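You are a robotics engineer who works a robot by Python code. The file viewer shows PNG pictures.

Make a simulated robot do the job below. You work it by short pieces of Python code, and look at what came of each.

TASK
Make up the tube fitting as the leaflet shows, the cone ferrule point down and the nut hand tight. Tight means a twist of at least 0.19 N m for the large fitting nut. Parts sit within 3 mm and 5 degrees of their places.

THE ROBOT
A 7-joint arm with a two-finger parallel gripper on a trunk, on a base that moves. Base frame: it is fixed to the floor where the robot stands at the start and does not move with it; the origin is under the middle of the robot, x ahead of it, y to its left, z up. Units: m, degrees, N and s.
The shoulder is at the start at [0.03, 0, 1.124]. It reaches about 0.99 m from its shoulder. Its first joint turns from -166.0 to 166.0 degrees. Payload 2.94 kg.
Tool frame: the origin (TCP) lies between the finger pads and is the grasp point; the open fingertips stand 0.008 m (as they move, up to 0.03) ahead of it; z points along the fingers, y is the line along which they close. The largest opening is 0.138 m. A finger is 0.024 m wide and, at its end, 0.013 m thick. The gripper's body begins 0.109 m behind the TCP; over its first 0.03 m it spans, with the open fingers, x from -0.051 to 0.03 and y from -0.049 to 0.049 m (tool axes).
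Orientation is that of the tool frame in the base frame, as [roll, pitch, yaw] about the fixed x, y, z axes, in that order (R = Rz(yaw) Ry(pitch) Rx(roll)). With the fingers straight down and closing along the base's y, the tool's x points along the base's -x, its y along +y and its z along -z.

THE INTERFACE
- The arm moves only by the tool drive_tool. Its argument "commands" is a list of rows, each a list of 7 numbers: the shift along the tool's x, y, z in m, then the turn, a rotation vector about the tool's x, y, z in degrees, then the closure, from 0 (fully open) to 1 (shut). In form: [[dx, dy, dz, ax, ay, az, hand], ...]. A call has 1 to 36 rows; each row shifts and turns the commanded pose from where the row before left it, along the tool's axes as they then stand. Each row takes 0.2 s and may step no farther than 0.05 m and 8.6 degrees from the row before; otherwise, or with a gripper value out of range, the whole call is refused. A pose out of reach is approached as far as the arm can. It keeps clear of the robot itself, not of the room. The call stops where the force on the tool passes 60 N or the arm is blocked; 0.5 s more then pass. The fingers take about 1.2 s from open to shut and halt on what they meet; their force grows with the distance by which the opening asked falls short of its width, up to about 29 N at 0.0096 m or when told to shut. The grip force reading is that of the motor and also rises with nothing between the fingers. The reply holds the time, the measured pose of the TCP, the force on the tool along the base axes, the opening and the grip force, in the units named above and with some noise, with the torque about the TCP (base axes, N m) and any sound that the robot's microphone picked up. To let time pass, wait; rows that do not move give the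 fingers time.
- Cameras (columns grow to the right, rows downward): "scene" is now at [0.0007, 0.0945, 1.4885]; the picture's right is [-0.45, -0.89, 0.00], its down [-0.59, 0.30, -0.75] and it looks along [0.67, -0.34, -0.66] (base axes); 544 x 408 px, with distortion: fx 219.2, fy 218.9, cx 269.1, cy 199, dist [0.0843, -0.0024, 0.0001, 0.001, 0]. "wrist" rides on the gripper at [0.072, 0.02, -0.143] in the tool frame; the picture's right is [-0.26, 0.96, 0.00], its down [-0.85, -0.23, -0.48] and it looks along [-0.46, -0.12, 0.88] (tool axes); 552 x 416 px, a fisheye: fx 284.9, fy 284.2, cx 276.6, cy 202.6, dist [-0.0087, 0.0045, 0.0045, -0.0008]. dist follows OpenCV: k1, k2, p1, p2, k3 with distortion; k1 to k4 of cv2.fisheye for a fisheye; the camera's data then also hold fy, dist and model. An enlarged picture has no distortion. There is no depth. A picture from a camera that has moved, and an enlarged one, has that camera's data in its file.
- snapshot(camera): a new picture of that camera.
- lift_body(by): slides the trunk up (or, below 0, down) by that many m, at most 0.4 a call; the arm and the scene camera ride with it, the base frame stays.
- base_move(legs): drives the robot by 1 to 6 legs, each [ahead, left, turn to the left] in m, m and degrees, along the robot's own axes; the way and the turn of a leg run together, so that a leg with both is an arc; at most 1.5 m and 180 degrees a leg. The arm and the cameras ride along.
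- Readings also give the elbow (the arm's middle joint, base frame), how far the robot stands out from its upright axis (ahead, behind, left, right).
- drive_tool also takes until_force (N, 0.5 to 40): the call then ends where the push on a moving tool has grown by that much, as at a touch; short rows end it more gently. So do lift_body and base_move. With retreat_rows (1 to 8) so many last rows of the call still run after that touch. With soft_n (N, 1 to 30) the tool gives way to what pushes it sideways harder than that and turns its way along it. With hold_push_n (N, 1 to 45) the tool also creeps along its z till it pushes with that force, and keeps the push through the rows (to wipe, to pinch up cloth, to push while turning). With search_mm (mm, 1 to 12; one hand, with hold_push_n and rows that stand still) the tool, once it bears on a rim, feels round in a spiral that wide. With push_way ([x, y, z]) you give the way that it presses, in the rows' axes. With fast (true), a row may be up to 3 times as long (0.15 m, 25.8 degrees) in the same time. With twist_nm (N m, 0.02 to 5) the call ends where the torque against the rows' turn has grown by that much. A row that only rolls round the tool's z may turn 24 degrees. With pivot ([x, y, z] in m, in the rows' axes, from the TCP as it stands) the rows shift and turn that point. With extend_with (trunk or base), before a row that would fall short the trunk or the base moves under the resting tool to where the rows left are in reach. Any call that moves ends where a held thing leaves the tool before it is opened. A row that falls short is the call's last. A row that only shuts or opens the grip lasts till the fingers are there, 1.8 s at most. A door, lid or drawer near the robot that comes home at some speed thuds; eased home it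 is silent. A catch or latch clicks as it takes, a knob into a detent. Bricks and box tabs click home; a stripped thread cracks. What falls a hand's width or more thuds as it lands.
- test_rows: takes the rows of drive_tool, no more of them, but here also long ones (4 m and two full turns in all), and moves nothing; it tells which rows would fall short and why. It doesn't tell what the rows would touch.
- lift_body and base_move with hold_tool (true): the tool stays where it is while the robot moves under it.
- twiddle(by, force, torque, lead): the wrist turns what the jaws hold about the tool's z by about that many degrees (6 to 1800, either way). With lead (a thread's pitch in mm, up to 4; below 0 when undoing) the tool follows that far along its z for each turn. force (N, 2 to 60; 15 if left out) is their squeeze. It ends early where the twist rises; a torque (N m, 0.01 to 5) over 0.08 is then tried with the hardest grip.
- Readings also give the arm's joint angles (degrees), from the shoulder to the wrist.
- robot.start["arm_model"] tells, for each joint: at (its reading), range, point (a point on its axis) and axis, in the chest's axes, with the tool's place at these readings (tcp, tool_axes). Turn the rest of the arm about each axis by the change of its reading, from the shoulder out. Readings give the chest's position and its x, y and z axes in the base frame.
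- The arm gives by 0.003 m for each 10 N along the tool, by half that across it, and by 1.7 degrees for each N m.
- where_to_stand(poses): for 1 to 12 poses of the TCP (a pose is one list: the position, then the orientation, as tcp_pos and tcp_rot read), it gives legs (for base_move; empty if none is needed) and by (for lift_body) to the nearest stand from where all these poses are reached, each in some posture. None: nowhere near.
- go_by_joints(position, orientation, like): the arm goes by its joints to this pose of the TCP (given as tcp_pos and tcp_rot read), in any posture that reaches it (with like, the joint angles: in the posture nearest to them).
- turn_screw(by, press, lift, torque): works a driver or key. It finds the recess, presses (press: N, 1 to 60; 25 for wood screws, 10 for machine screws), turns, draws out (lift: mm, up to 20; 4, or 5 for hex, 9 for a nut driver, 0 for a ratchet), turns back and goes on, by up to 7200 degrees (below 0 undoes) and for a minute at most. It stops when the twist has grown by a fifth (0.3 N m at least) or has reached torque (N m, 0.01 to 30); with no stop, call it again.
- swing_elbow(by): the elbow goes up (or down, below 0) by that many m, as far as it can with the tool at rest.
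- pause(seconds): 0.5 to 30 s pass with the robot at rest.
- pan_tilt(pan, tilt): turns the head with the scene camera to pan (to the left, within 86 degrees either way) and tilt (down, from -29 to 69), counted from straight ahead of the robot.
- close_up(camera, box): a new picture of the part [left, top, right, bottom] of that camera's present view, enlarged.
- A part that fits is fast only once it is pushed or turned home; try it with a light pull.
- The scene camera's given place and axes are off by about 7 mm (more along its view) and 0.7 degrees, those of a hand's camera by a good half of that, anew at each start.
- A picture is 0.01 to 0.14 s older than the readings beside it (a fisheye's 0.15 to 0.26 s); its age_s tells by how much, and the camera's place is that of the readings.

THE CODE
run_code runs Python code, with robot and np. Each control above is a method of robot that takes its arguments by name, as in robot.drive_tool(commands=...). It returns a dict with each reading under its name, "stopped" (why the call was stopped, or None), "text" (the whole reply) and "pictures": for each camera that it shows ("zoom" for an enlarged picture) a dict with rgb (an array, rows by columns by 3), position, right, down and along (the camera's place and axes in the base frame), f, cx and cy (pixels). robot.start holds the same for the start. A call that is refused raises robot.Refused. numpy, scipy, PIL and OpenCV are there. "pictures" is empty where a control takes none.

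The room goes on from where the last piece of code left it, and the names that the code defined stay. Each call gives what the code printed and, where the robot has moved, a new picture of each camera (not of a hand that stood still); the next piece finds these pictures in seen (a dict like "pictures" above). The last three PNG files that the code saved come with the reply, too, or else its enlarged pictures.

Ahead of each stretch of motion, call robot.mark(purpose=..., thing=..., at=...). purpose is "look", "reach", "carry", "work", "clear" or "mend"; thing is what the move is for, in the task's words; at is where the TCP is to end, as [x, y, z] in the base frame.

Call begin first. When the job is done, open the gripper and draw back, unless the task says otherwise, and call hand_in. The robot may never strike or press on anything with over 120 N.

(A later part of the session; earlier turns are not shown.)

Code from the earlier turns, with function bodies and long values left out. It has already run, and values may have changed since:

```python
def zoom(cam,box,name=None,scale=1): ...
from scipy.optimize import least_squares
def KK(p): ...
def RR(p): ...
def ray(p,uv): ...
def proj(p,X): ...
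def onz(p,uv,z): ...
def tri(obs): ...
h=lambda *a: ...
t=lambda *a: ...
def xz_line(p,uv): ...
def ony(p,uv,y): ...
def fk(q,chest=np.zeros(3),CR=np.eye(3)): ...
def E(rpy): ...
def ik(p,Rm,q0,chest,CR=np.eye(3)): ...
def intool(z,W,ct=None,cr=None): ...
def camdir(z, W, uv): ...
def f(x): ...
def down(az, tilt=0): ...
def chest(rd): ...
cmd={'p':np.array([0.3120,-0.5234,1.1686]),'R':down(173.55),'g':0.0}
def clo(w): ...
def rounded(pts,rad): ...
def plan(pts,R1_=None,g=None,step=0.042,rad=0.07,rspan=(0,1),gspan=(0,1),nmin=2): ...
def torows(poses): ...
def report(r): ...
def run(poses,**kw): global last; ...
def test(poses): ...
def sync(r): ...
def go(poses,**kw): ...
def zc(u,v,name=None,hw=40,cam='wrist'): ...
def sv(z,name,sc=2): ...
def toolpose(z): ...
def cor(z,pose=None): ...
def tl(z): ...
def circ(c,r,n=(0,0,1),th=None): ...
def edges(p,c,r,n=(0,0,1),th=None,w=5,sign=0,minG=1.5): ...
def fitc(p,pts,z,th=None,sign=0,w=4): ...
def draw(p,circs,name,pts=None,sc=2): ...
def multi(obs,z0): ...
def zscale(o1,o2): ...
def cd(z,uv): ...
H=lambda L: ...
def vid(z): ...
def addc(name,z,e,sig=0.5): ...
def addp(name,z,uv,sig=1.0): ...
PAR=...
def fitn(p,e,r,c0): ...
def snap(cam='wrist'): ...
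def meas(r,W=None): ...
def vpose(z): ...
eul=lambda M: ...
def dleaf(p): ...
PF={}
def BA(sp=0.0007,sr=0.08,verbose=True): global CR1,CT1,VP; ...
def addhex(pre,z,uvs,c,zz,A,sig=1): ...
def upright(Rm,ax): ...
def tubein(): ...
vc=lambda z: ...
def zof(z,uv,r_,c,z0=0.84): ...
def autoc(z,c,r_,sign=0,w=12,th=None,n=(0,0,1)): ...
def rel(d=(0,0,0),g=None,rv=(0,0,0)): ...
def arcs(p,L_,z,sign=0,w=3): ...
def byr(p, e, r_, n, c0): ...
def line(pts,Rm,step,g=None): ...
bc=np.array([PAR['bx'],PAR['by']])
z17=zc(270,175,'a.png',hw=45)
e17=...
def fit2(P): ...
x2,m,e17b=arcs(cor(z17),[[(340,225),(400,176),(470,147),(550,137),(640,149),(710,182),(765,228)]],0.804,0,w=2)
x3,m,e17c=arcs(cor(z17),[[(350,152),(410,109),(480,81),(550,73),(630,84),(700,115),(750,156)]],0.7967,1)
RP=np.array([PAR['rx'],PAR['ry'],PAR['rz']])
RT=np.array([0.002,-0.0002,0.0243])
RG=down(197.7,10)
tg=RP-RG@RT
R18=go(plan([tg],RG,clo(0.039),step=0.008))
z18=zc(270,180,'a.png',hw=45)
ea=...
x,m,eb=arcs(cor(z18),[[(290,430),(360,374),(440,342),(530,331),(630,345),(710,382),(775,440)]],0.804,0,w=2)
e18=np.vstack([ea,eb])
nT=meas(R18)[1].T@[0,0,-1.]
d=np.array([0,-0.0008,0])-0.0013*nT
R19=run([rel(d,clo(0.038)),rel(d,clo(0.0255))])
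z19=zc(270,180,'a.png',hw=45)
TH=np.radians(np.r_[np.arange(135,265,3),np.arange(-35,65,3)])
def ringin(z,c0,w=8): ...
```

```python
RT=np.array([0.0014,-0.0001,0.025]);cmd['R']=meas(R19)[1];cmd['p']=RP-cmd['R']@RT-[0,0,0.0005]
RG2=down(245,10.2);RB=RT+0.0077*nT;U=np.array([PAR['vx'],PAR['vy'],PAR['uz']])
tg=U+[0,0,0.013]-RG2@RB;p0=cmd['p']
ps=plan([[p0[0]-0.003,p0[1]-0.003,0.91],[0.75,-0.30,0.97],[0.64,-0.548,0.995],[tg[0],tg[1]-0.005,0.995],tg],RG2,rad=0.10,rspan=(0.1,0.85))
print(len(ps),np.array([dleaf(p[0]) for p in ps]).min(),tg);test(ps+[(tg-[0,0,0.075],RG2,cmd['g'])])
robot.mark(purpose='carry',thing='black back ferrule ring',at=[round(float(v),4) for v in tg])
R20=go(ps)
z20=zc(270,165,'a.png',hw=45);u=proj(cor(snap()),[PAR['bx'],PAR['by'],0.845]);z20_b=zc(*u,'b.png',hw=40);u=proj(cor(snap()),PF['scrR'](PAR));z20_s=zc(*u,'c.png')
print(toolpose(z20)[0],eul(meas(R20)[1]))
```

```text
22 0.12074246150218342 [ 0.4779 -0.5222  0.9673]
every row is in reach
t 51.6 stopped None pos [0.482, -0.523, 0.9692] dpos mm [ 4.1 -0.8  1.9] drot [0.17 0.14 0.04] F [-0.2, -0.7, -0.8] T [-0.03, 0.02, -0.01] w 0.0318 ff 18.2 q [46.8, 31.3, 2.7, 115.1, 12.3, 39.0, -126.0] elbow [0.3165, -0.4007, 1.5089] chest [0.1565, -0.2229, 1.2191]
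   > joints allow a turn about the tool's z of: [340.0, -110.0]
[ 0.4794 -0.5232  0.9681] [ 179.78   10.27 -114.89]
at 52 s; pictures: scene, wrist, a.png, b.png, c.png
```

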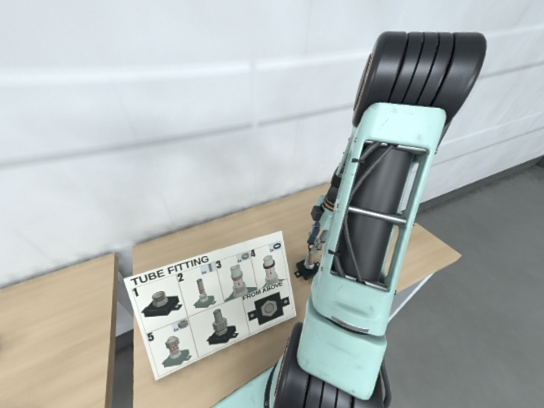

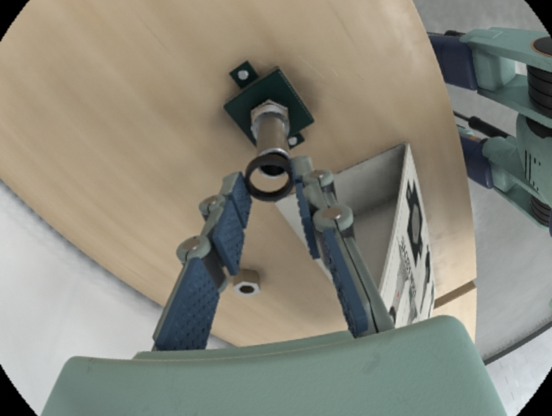

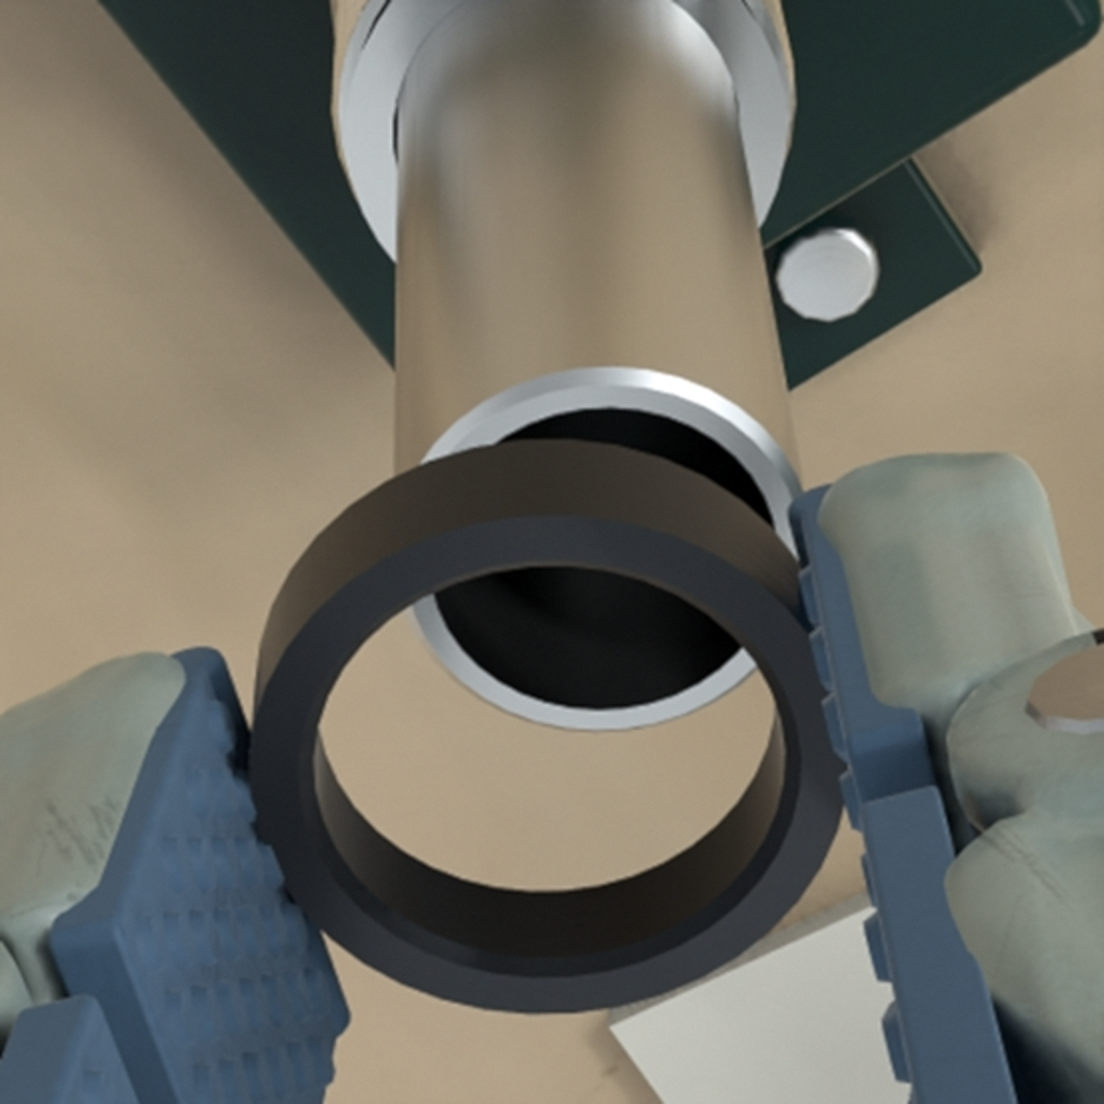

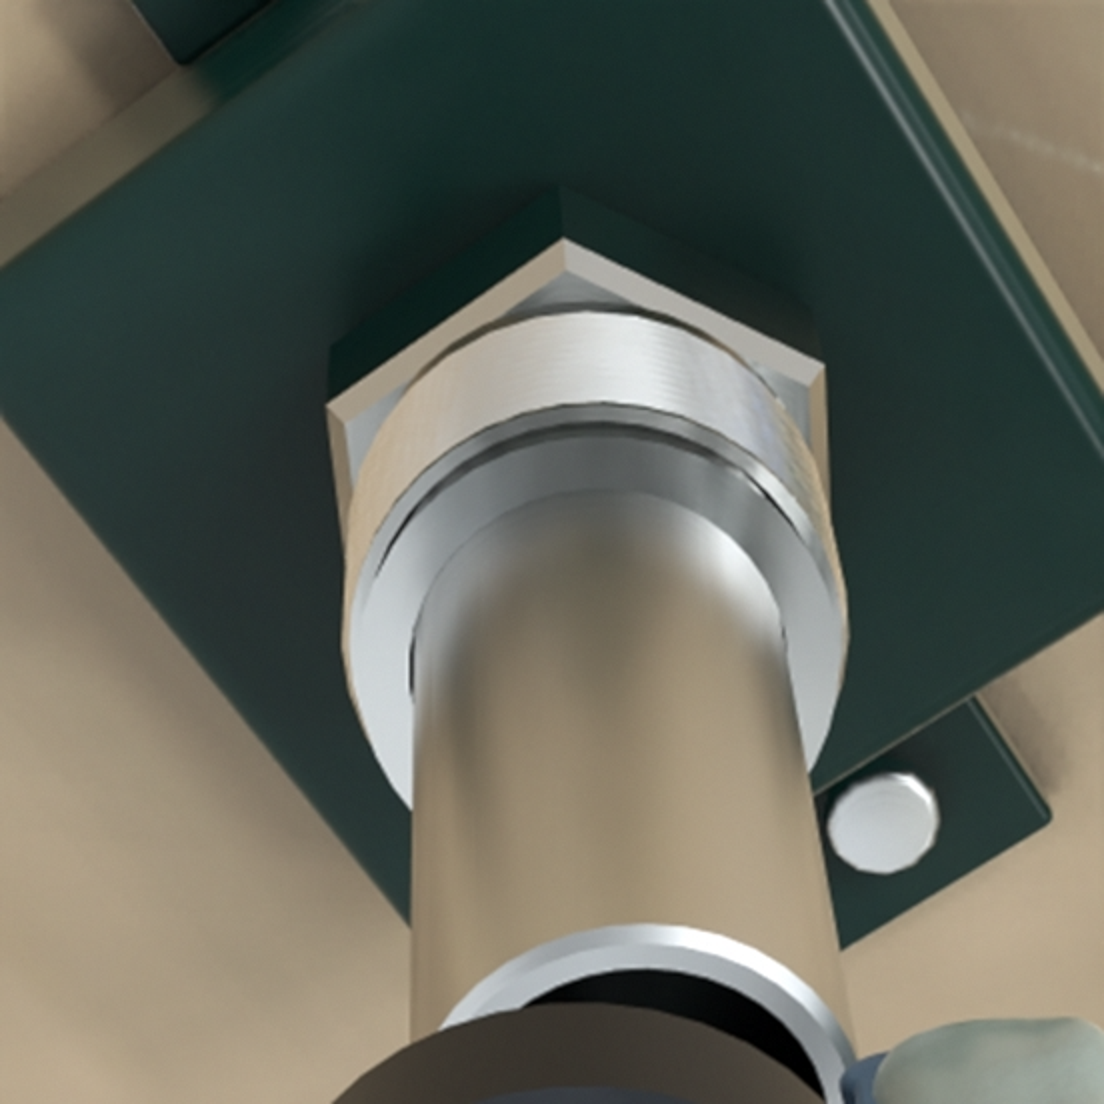

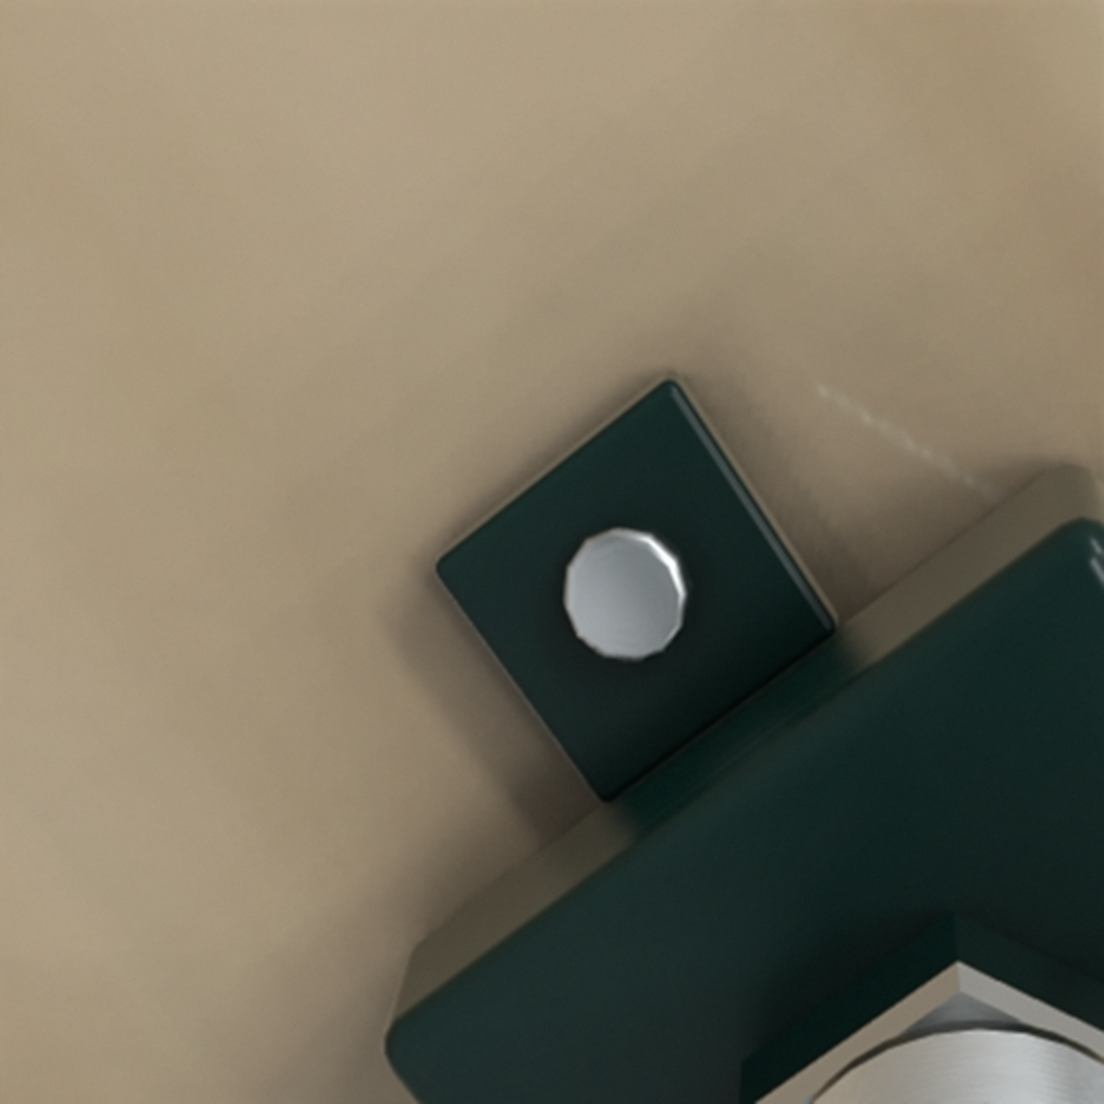

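```python
z20_n=zc(247,284,'c.png')
x,m,e20=arcs(cor(z20),[[(512,433),(555,414),(605,407),(670,421),(725,457),(765,510)],[(440,612),(470,657),(530,695),(600,708),(670,694),(730,657)]],0.9219,1);print(x,m,len(e20))
addc('tube3',z20,e20,.75);addhex('hex',z20_b,[(564,238),(327,405),(825,365)],bc,0.835,PAR['hA']);addp('scrR',z20_s,h(626,595));addp('scrL',z20_b,h(884,826));addp('plate',z20,h(610,1024),1.5)
BA(verbose=False);pt,Rt=vpose(z20);U=np.array([PAR['vx'],PAR['vy'],PAR['uz']]);B=np.array([PAR['bx'],PAR['by'],PAR['bz']]);print(pt,eul(Rt),U,B)
print('tube top in tool',Rt.T@(U-pt),byr(tl(z20),e20,PAR['tri'],Rt.T@[0,0,-1],[0,0,.045]))
rr_=ringin(z20,RT,w=4);print(rr_)
nR=np.r_[np.radians(rr_[1][1]),1];nR/=np.linalg.norm(nR);RB=rr_[1][0]+(PAR['rz']-PAR['tab'])*nR;print('ring axis in base',np.degrees((Rt@nR)[:2]),'offset',(pt+Rt@RB-U)*1000)
cmd['p'],cmd['R']=pt,Rt
tg=U+[0,0,0.003]-Rt@RB;assert np.linalg.norm(tg-pt)<0.014
robot.mark(purpose='carry',thing='black back ferrule ring',at=[round(float(v),4) for v in tg])
R21=run(line([tg+[0,0,0.004],tg],Rt,[0.004,0.002]))
z21=zc(270,172,'a.png',hw=45)
```

```text
[ 0.4773 -0.5185  0.0102] 0.011103883038989307 75
hex 4 -132 0.0208; hex 5 -70 0.0186; hex 3 171 0.0225; 
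[ 0.4806 -0.5247  0.9694] [ 179.82   10.32 -114.85] [ 0.4792 -0.5192  0.9216] [ 0.4791 -0.5194  0.8567]
tube top in tool [0.0042 0.0035 0.0478] [0.0042 0.0035 0.048 ]
(array([ 0.0015, -0.0001,  0.0249]), (array([ 0.0015, -0.0001,  0.0249]), array([10.3005, -0.0907]), np.float64(0.011970201059233535)), 76)
ring axis in base [-0.023   0.1514] offset [ 2.6959 -2.7729 15.1866]
t 53.1 stopped None pos [0.4776, -0.52, 0.956] dpos mm [-0.3  1.9 -1.2] drot [-0.01  0.03 -0.14] F [-0.5, -0.1, -0.3] T [0.02, -0.01, 0.0] w 0.0318 ff 18.0 q [47.3, 32.5, 3.0, 116.0, 12.6, 37.0, -126.7] elbow [0.3179, -0.4044, 1.5009] chest [0.1565, -0.2231, 1.219]
   > joints allow a turn about the tool's z of: [340.0, -110.0]
at 53 s; pictures: scene, wrist, c.png, a.png
```

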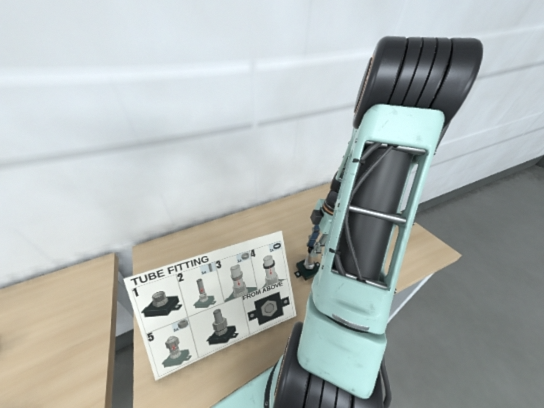

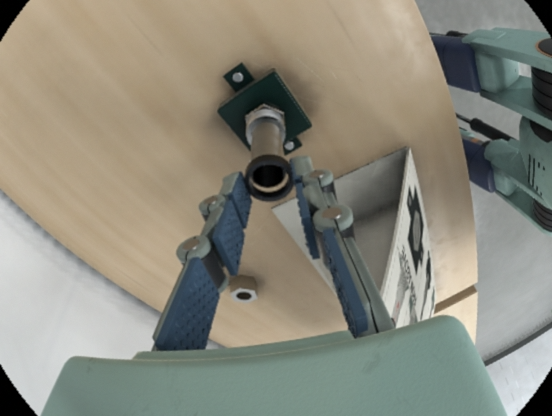

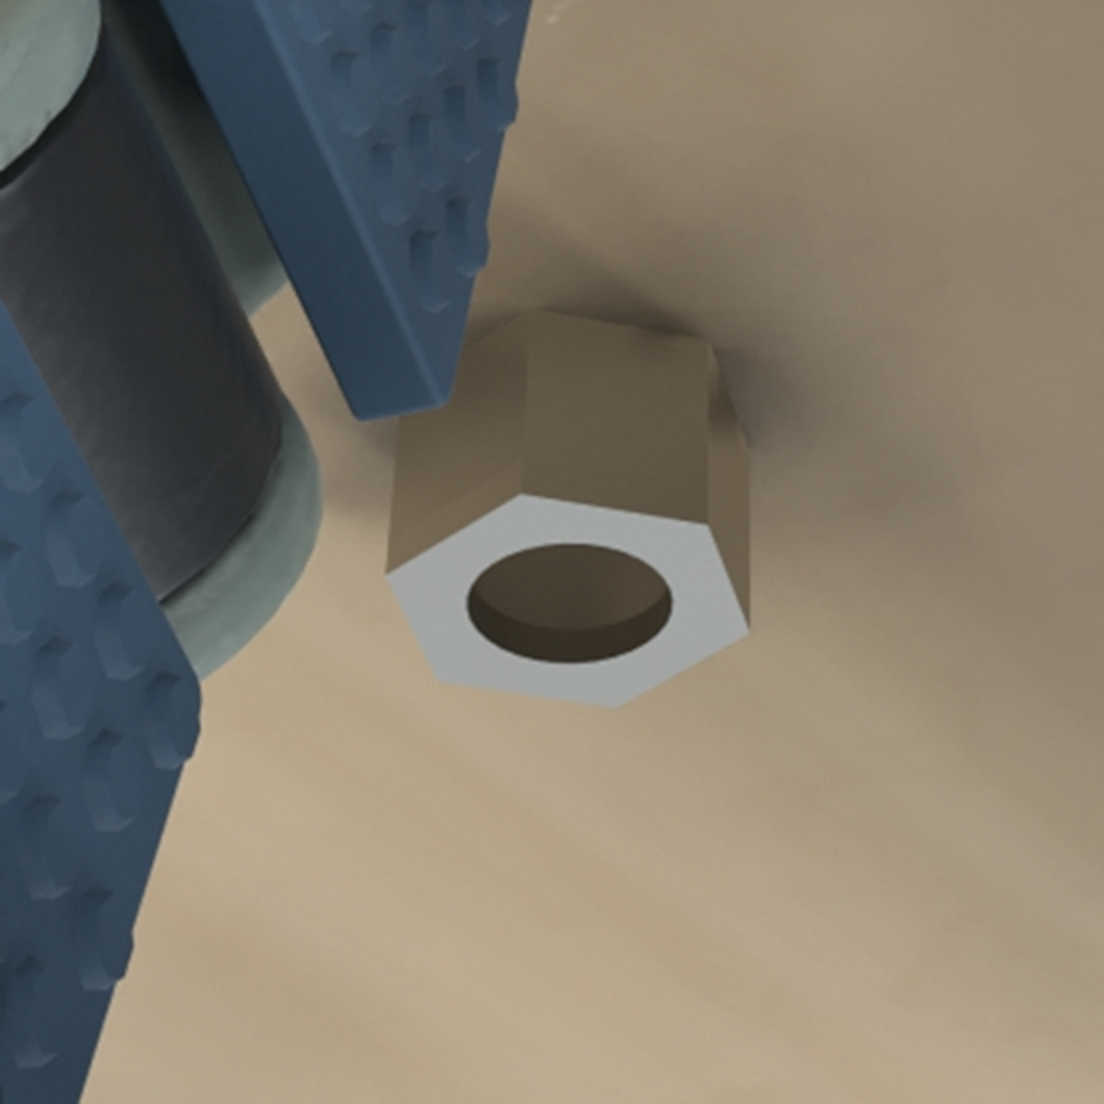

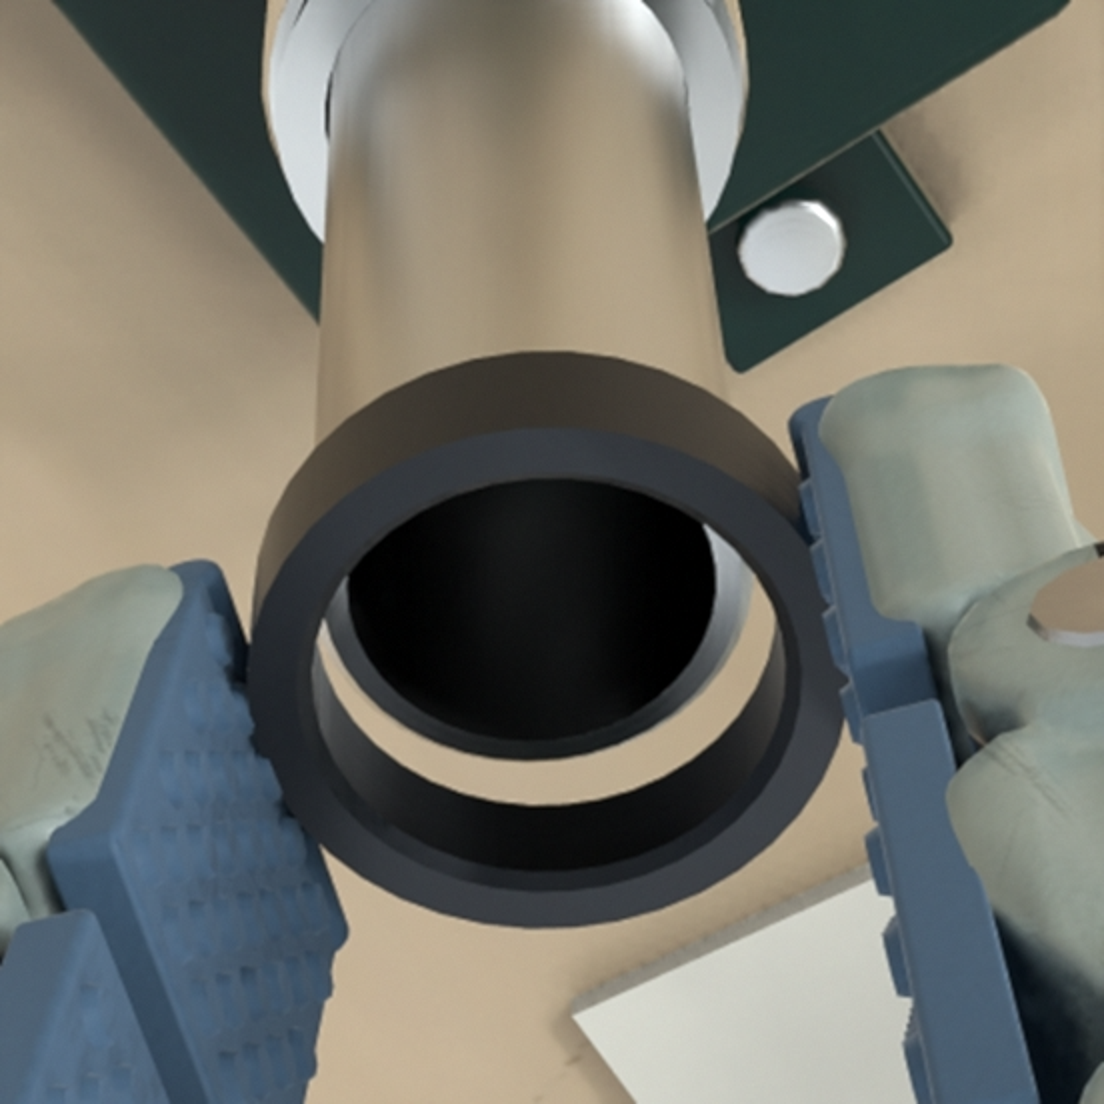

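```python
x,m,e21=arcs(cor(z21),[[(348,595),(360,642),(400,695),(460,729),(528,740),(600,727),(660,692),(703,635),(716,585),(709,543)]],0.9219,1);print(x,m,len(e21))
addc('tube3',z21,e21,.75);addp('scrL',z21,h(792,251));addp('plate',z21,h(573,1016),1.5)
nc=(PAR['nx'],PAR['ny']);addhex('nt',z20_n,[(521,493),(708,525),(749,632),(617,708),(439,680),(387,575)],nc,PAR['nz'],0);addhex('nb',z20_n,[(531,309),(710,340),(749,445)],nc,PAR['tab'],0,2)
BA(verbose=False);pt,Rt=vpose(z21);U=np.array([PAR['vx'],PAR['vy'],PAR['uz']]);B=np.array([PAR['bx'],PAR['by'],PAR['bz']]);print(pt,eul(Rt),U,B)
print('tube top in tool',Rt.T@(U-pt),byr(tl(z21),e21,PAR['tri'],Rt.T@[0,0,-1],[0,0,.036]))
rr_=ringin(z21,RT,w=4);nR=np.r_[np.radians(rr_[1][1]),1];nR/=np.linalg.norm(nR);RB=rr_[1][0]+(PAR['rz']-PAR['tab'])*nR;off=pt+Rt@RB-U;print('ring axis in base',np.degrees((Rt@nR)[:2]),'offset',off*1000)
assert np.linalg.norm(off[:2])<0.002 and off[2]>0.0015
cmd['p'],cmd['R']=pt,Rt
ps=line([U+[0,0,0.0015]-Rt@RB,U-[0,0,0.004]-Rt@RB,B+[0,0,0.009]-Rt@RB,B+[0,0,0.003]-Rt@RB],Rt,[0.001,0.002,0.005,0.002])
robot.mark(purpose='carry',thing='black back ferrule ring',at=[round(float(v),4) for v in ps[-1][0]])
R22=run(ps,until_force=4);print(len(ps))
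z22=zc(270,180,'a.png',hw=60);print(toolpose(z22)[0],eul(meas(R22)[1]))
```

```text
[ 0.4786 -0.5189  0.0103] 0.013446739142232086 65
nt 4 -126 0.0259; nt 3 -179 0.0271; nt 2 129 0.0251; nt 1 69 0.0216; nt 0 0 0.0195; nt 5 -68 0.0221; 
nb 4 -126 0.0254; nb 3 -179 0.0271; nb 2 130 0.0251; 
[ 0.4773 -0.5214  0.9567] [ 179.81   10.3  -114.85] [ 0.4791 -0.5191  0.9216] [ 0.4791 -0.5193  0.8568]
tube top in tool [ 0.0035 -0.0008  0.035 ] [ 0.0035 -0.0008  0.035 ]
ring axis in base [-0.0656  0.1112] offset [-0.5094  0.5079  2.2682]
t 57.8 stopped stopped in row 20: the force on the tool changed by as much as was asked; the commanded pose now lies on the row's line, as far along as the tool got pos [0.4793, -0.522, 0.895] dpos mm [1.5 0.1 2.4] drot [-0.09  0.05 -0.05] F [-0.4, 0.2, 0.5] T [-0.02, 0.01, -0.01] w 0.0318 ff 18.3 q [47.2, 40.9, 2.9, 115.1, 14.7, 29.6, -129.7] elbow [0.3437, -0.4344, 1.4683] chest [0.1564, -0.223, 1.2187]
   > joints allow a turn about the tool's z of: [340.0, -110.0]
   > stopped in row 20: the force on the tool changed by as much as was asked; the commanded pose now lies on the row's line, as far along as the tool got
20
[ 0.4765 -0.5218  0.8943] [ 179.83   10.24 -114.87]
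at 58 s; pictures: scene, wrist, a.png
```

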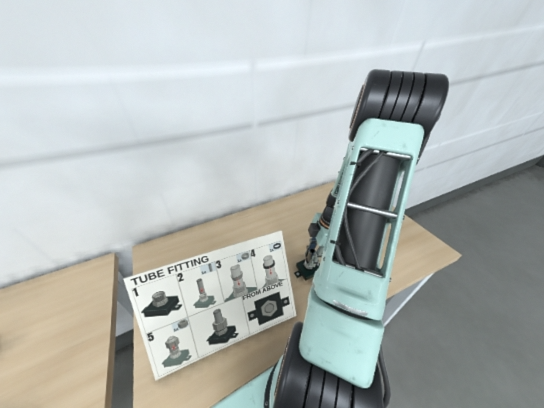

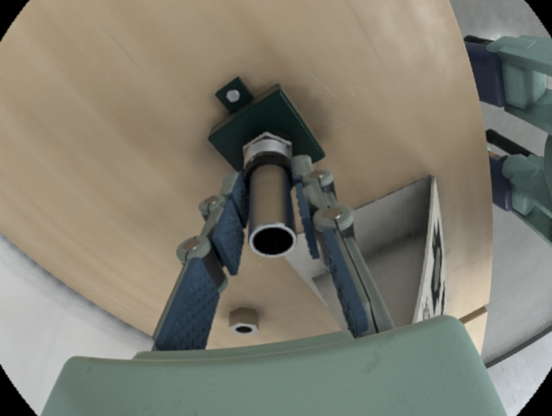

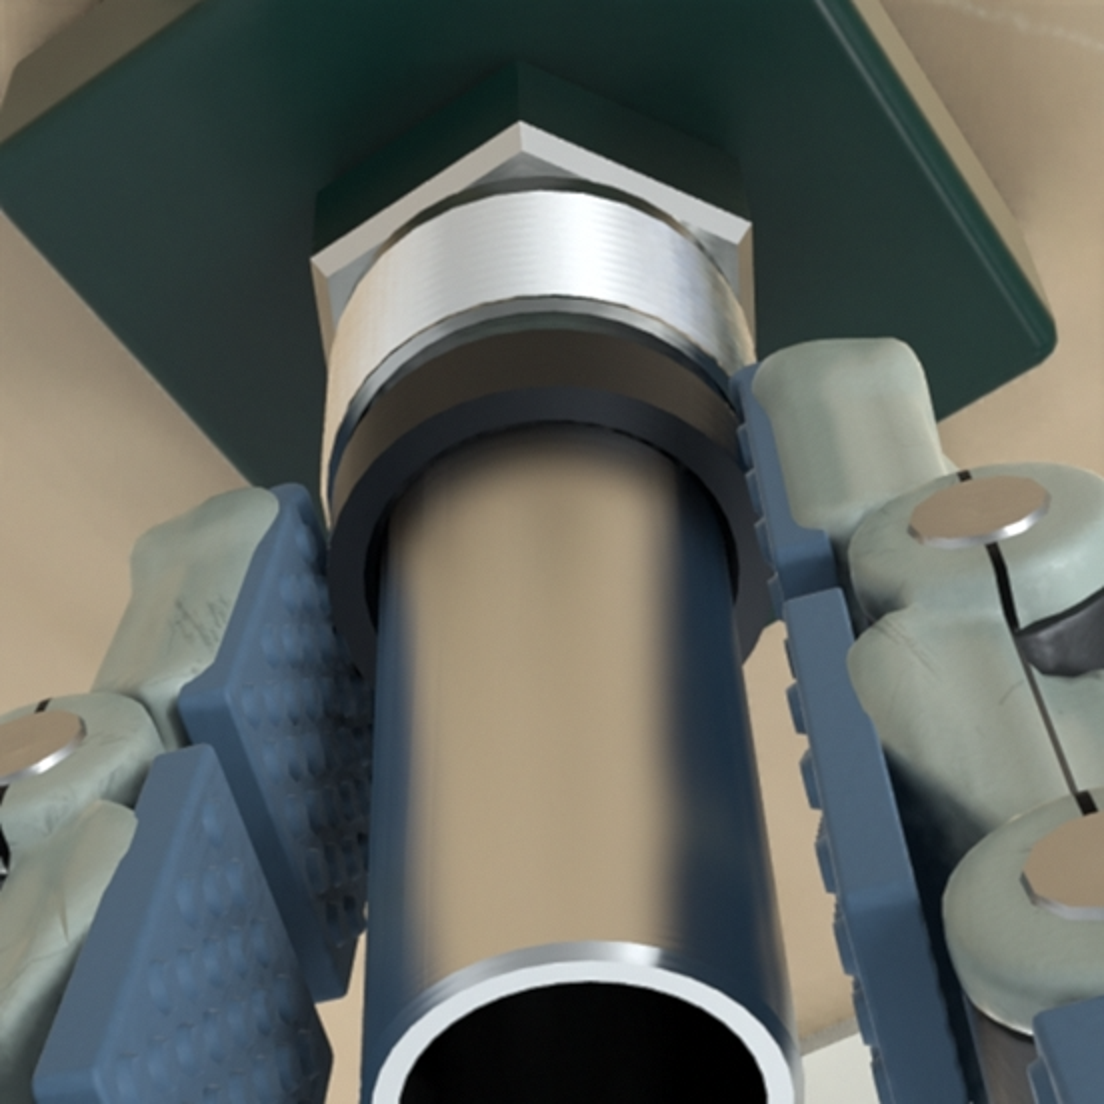

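```python
addhex('hex',z22,[(520,121),(311,260),(752,224)],bc,0.835,PAR['hA'])
robot.mark(purpose='clear',thing='black back ferrule ring',at=[0.478,-0.522,0.894])
R23=run([rel(g=clo(0.046))])
z23=zc(270,180,'b.png',hw=60);z23_t=zc(272,238,hw=45)
c,t_,m,e=autoc(z23_t,meas(R23)[1].T@(U-np.array([0.4778,-0.522,0.894])),PAR['tri'],1,w=20,n=nT);print(c,t_,m)
print({k:round(float(PAR[k]),5) for k in('nx','ny','nz','nR','nA','nr','tab')})
cmd['R']=meas(R23)[1];cmd['p']=U-cmd['R']@c;p0=cmd['p'];print(p0);assert np.linalg.norm(p0-[0.4778,-0.522,0.894])<0.003
AZN=240+np.degrees(PAR['nA']);tg=np.array([PAR['nx'],PAR['ny'],0.872])
ps=plan([[p0[0],p0[1],0.965],[p0[0],p0[1]-0.003,0.99],[0.65,-0.545,0.98],[tg[0],tg[1],0.93],tg],down(AZN),clo(0.058),rad=0.10,rspan=(0.2,0.9))
print(len(ps),np.array([dleaf(p[0]) for p in ps]).round(3));print(np.array([p[0] for p in ps[:5]]),tg)
robot.mark(purpose='reach',thing='fitting nut',at=[round(float(v),4) for v in tg])
R24=go(ps)
z24=zc(270,167,'a.png',hw=50);zs24=zoom('scene',[275,235,345,290],'c.png',2)
print(toolpose(z24)[0],eul(meas(R24)[1]))
```

```text
hex 4 -131 0.0207; hex 5 -69 0.0191; hex 3 172 0.022; 
t 58.3 stopped None pos [0.4792, -0.522, 0.895] dpos mm [1.4 0.1 2.4] drot [-0.09  0.05 -0.05] F [-0.4, -0.7, 0.4] T [0.01, 0.01, 0.02] w 0.0452 ff 0.2 q [47.2, 40.9, 2.9, 115.1, 14.7, 29.6, -129.7] elbow [0.3437, -0.4344, 1.4683] chest [0.1565, -0.223, 1.2187]
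   > mean force: [0.14, -0.07, -0.06]
   > joints allow a turn about the tool's z of: [340.0, -110.0]
numpy/_core/fromnumeric.py:3860: RuntimeWarning: Mean of empty slice.
  return _methods._mean(a, axis=axis, dtype=dtype,
numpy/_core/_methods.py:144: RuntimeWarning: invalid value encountered in scalar divide
  ret = ret.dtype.type(ret / rcount)
[-0.0078  0.0001 -0.0275] [11.1162 -0.1204] 0.015142664632666718
{'nx': 0.70128, 'ny': -0.31969, 'nz': 0.82457, 'nR': 0.02359, 'nA': 0.01581, 'nr': 0.01282, 'tab': 0.79648}
[ 0.478  -0.5217  0.8932]
15 [0.12  0.12  0.121 0.12  0.125 0.141 0.157 0.162 0.159 0.157 0.158 0.159 0.159 0.159 0.159]
[[ 0.478  -0.5217  0.9014]
 [ 0.478  -0.5217  0.9259]
 [ 0.478  -0.5222  0.9668]
 [ 0.5004 -0.5273  0.9887]
 [ 0.541  -0.5321  0.9863]] [ 0.7013 -0.3197  0.872 ]
t 61.7 stopped None pos [0.7005, -0.3184, 0.8724] dpos mm [-0.8  1.3  0.4] drot [-0.03  0.36  0.19] F [-1.3, 0.0, -0.2] T [0.02, 0.01, 0.04] w 0.0584 ff 0.1 q [0.8, 51.3, -4.0, 95.2, 5.6, 34.0, -75.6] elbow [0.4827, -0.2666, 1.4146] chest [0.1565, -0.223, 1.2189]
   > joints allow a turn about the tool's z of: [290.0, -140.0]
[ 0.6986 -0.3188  0.8721] [ 179.69   -0.14 -118.85]
at 62 s; pictures: scene, wrist, b.png, a.png, c.png
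```

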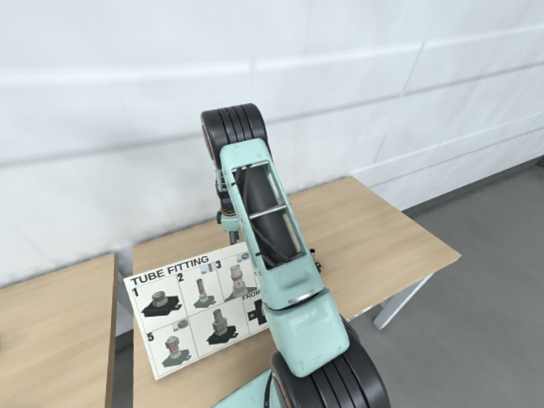

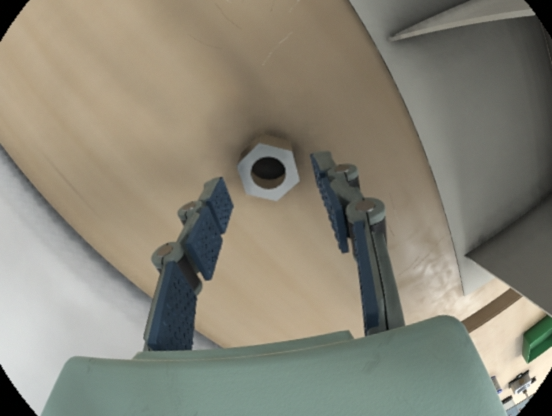

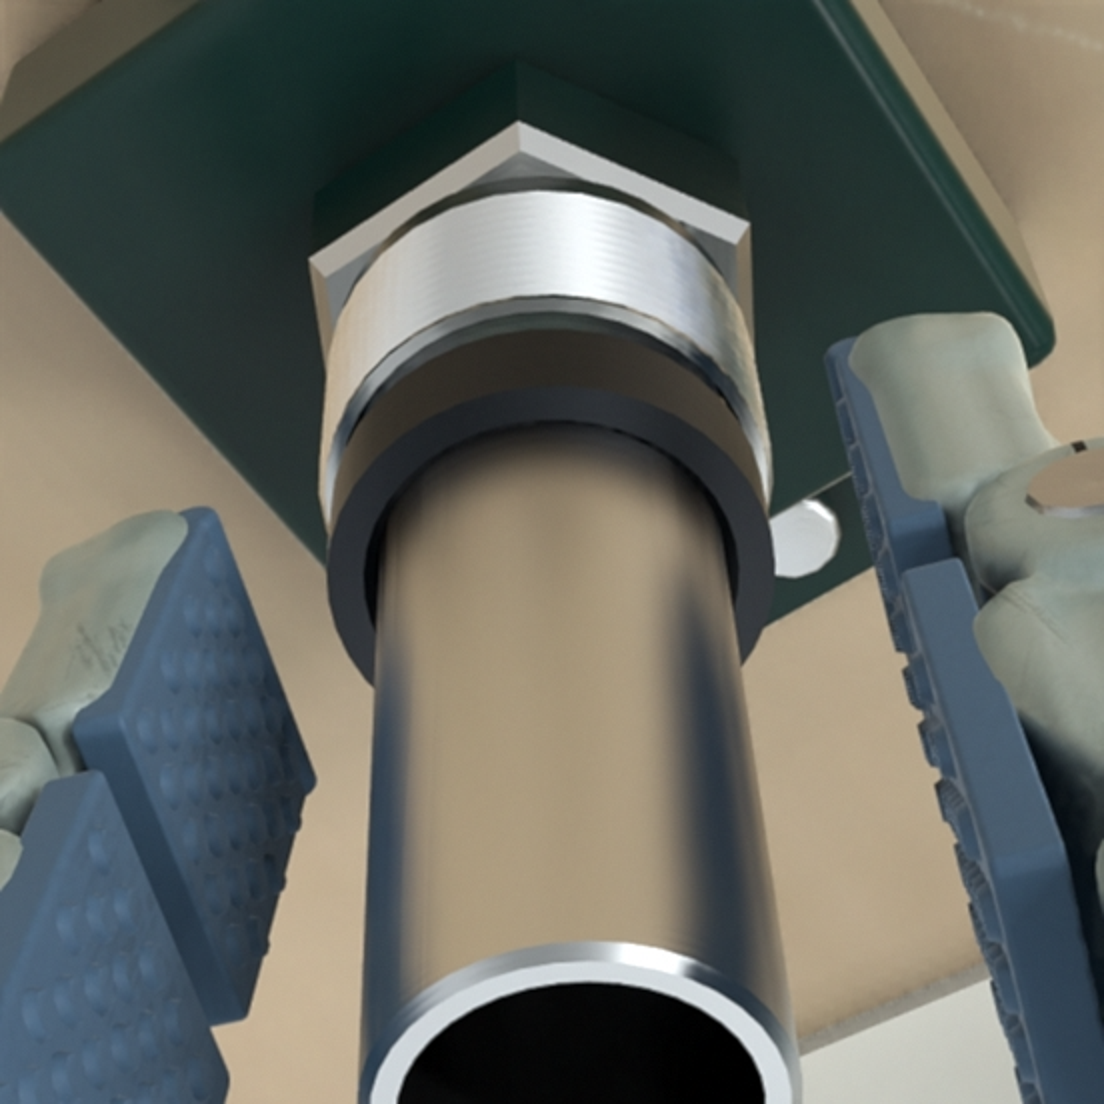

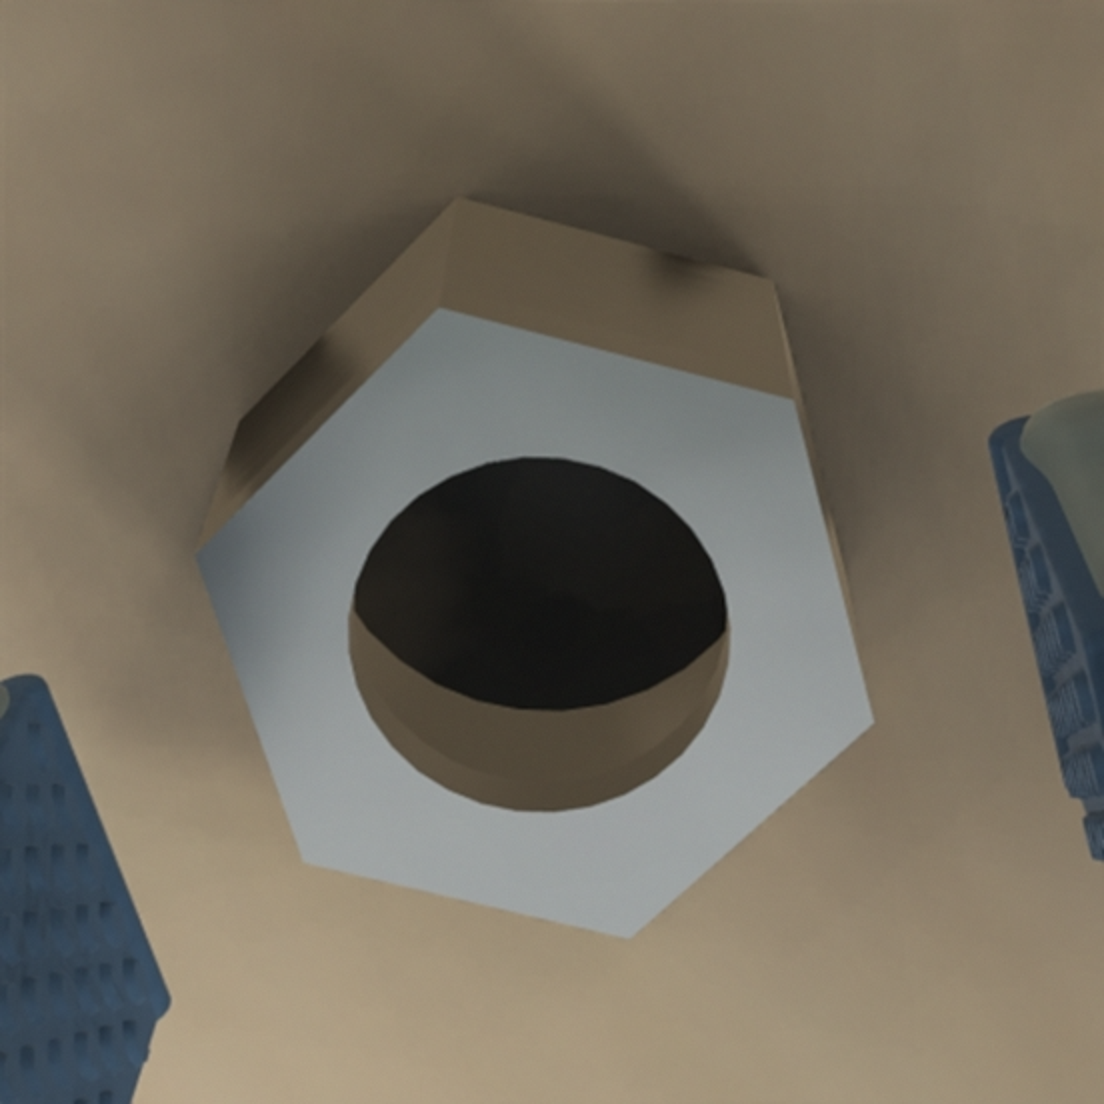

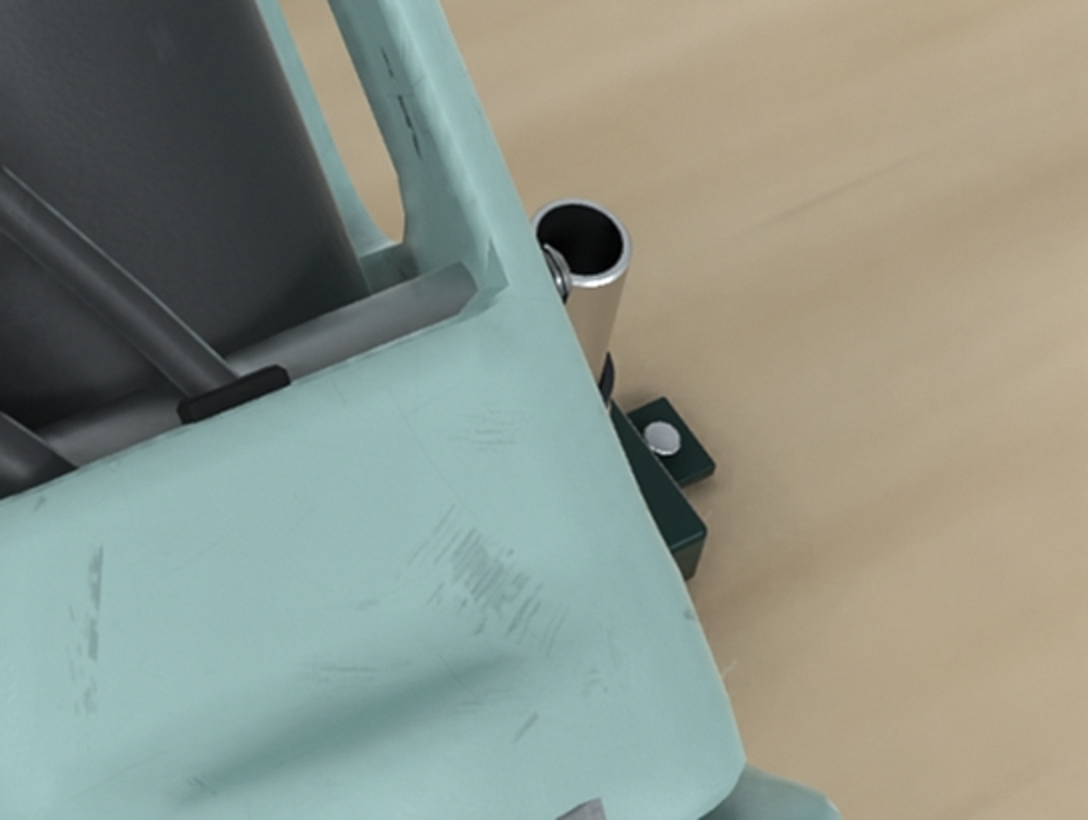

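```python
nc=(PAR['nx'],PAR['ny'])
addhex('nt',z24,[(440,307),(795,400),(874,722),(631,939),(303,862),(195,555)],nc,PAR['nz'],0);addhex('nb',z24,[(460,196),(774,279),(240,420)],nc,PAR['tab'],0,1.5)
x,m,e24=fitc(cor(z24),[(349,630),(730,635),(540,456),(540,812)],0.8246,sign=1);addc('nuthole',z24,e24,.75)
BA(verbose=False);print({k:round(float(PAR[k]),5) for k in('nx','ny','nz','nR','nA','nr','tab')},vpose(z24)[0],eul(vpose(z24)[1]))
nc=np.array([PAR['nx'],PAR['ny']])
print('flange underside',zof(z24,h(540,782),PAR['nr'],nc,0.82),'big bore r',np.hypot(*(onz(vc(z24),H([(400,657),(545,710),(690,660)]),PAR['tab'])[:,:2]-nc).T))
cmd['p'],cmd['R']=vpose(z24);AZN=240+np.degrees(PAR['nA']);tg=np.array([PAR['nx'],PAR['ny'],PAR['nz']+0.007])
robot.mark(purpose='reach',thing='fitting nut',at=[round(float(v),4) for v in tg])
R25=go(plan([tg],down(AZN),clo(0.049),step=0.015))
z25=zc(270,192,'a.png',hw=60);c25=autoc(z25,[0,0,0.007],PAR['nr'],1,w=16);print(c25[:3],eul(meas(R25)[1]))
```

```text
nt 4 -121 0.0229; nt 3 178 0.024; nt 2 120 0.0246; nt 1 63 0.0243; nt 0 3 0.0232; nt 5 -59 0.0225; 
nb 4 -121 0.0228; nb 3 178 0.024; nb 5 -59 0.0225; 
{'nx': 0.70122, 'ny': -0.31929, 'nz': 0.82441, 'nR': 0.0236, 'nA': 0.01542, 'nr': 0.01281, 'tab': 0.79634} [ 0.6988 -0.3195  0.8723] [ 179.68   -0.12 -118.83]
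flange underside 0.819561511919478 big bore r [0.0173 0.0174 0.0172]
t 63.3 stopped None pos [0.7036, -0.3189, 0.8336] dpos mm [2.4 0.4 2.2] drot [-0.14 -0.04 -0.38] F [-0.1, -0.1, 0.6] T [0.04, 0.03, 0.02] w 0.0498 ff 0.0 q [1.0, 56.4, -3.7, 93.3, 5.7, 30.4, -75.0] elbow [0.5016, -0.268, 1.3897] chest [0.1565, -0.2231, 1.2189]
   > joints allow a turn about the tool's z of: [290.0, -140.0]
(array([0.0007, 0.001 , 0.0064]), array([0.0517, 0.1859]), np.float64(0.014975152958902026)) [-179.87   -0.12 -119.43]
at 63 s; pictures: scene, wrist, a.png
```

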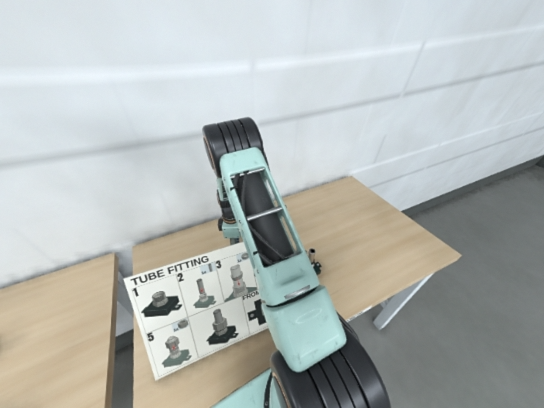

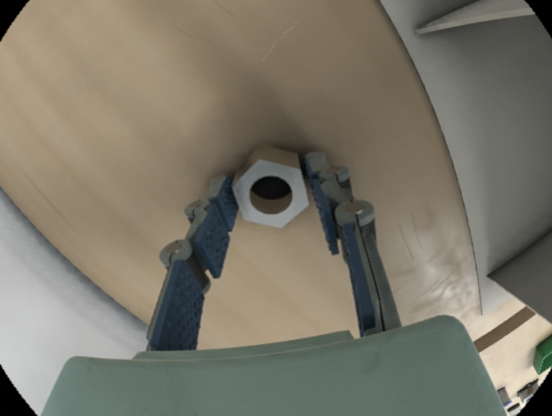

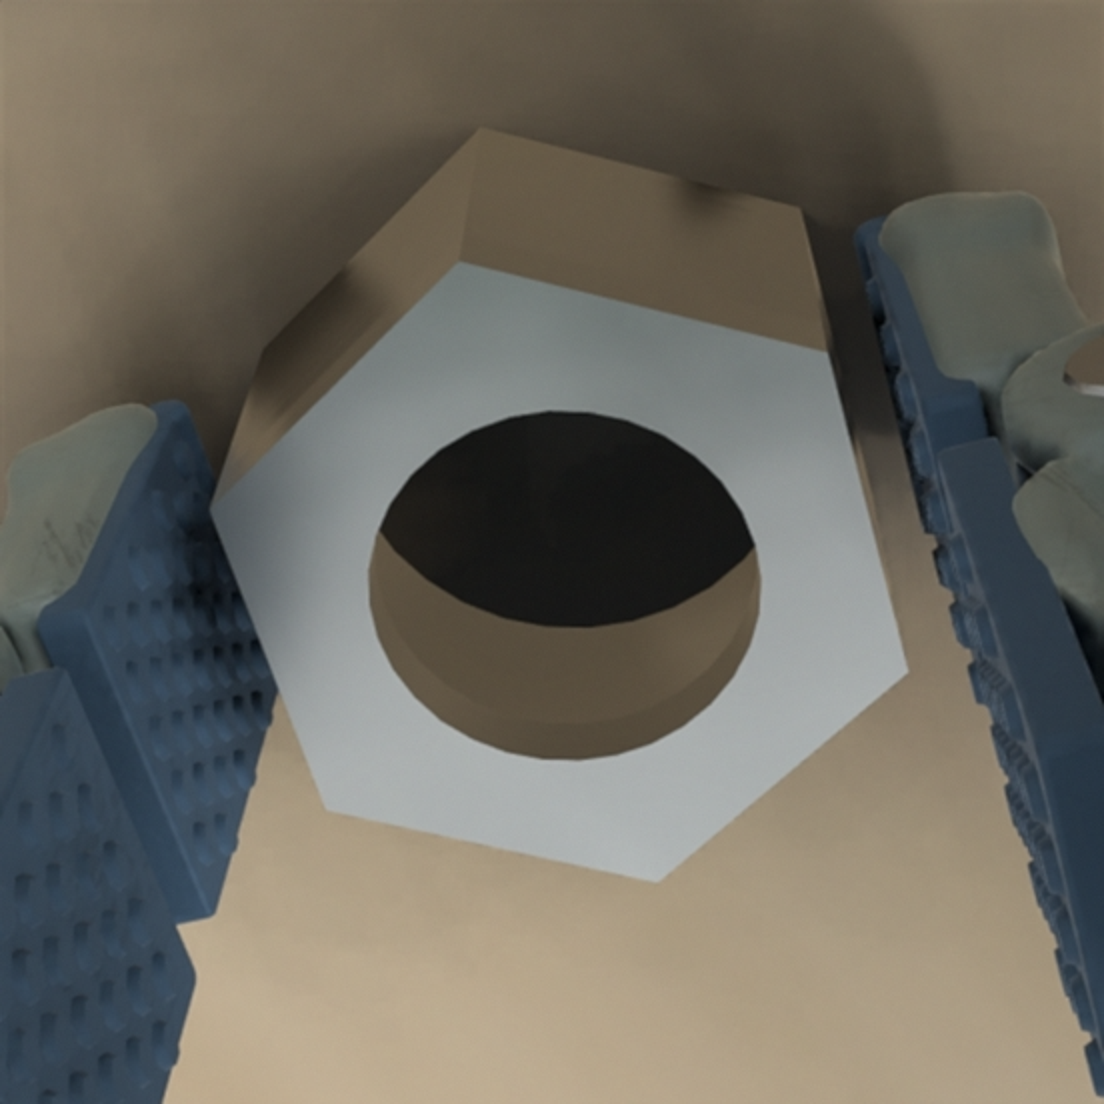

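```python
robot.mark(purpose='reach',thing='fitting nut',at=[0.7012,-0.3193,0.831])
d=(0.0006,0.0009,0)
R26=run([rel(d,clo(0.046)),rel(d,clo(0.0335))])
z26=zc(270,192,hw=60);c26=autoc(z26,[0,0,0.0064],PAR['nr'],1,w=12);print(c26[:3],eul(meas(R26)[1]))
assert 0.038<R26['grip_width']<0.042 and np.linalg.norm(c26[0][:2])<0.0015 and np.abs(c26[1]).max()<2
cmd['R']=meas(R26)[1];cmd['p']=np.array([PAR['nx'],PAR['ny'],PAR['nz']])-cmd['R']@c26[0];p0=cmd['p']
NH=PAR['nz']-PAR['tab'];Rg=down(290);tg=U+[0,0,NH+0.008]-Rg@c26[0]
ps=plan([[p0[0],p0[1],0.92],[0.66,-0.548,0.99],[tg[0],tg[1]-0.005,0.993],tg],Rg,rad=0.10,rspan=(0.1,0.9))
print(len(ps),np.array([dleaf(p[0]) for p in ps]).round(3),tg)
robot.mark(purpose='carry',thing='fitting nut',at=[round(float(v),4) for v in tg])
R27=go(ps)
z27=zc(270,180,'a.png',hw=60);u=proj(cor(snap()),[PAR['bx'],PAR['by'],0.845]);z27_b=zc(*u,'b.png',hw=40);u=proj(cor(snap()),PF['scrR'](PAR));z27_s=zc(*u,'c.png')
print(toolpose(z27)[0],eul(meas(R27)[1]))
```

```text
t 64.4 stopped None pos [0.7016, -0.3183, 0.8328] dpos mm [1.5 1.1 1.4] drot [-0.27 -0.08 -0.38] F [0.2, 0.0, -0.1] T [-0.03, 0.0, -0.04] w 0.0408 ff 17.8 q [0.9, 56.4, -3.7, 93.5, 5.7, 30.2, -74.9] elbow [0.5011, -0.2679, 1.3894] chest [0.1564, -0.223, 1.2189]
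   > joints allow a turn about the tool's z of: [290.0, -140.0]
(array([ 0.0003, -0.0001,  0.0057]), array([0.0276, 0.2477]), np.float64(0.014225913553603947)) [-179.83   -0.19 -119.43]
14 [0.159 0.159 0.159 0.16  0.161 0.163 0.167 0.169 0.158 0.139 0.123 0.119 0.118 0.117] [ 0.4789 -0.5188  0.9634]
t 67.6 stopped None pos [0.4779, -0.5192, 0.9649] dpos mm [-1.  -0.4  1.5] drot [0.28 0.1  0.1 ] F [0.7, 0.9, -1.1] T [0.01, 0.0, -0.01] w 0.0408 ff 17.2 q [44.3, 29.1, 6.5, 119.6, -5.6, 31.8, -150.3] elbow [0.3188, -0.3788, 1.5183] chest [0.1566, -0.223, 1.2186]
   > joints allow a turn about the tool's z of: [360.0, -70.0]
[ 0.4783 -0.5187  0.9646] [-179.95    0.31  -69.95]
at 68 s; pictures: scene, wrist, a.png, b.png, c.png
```

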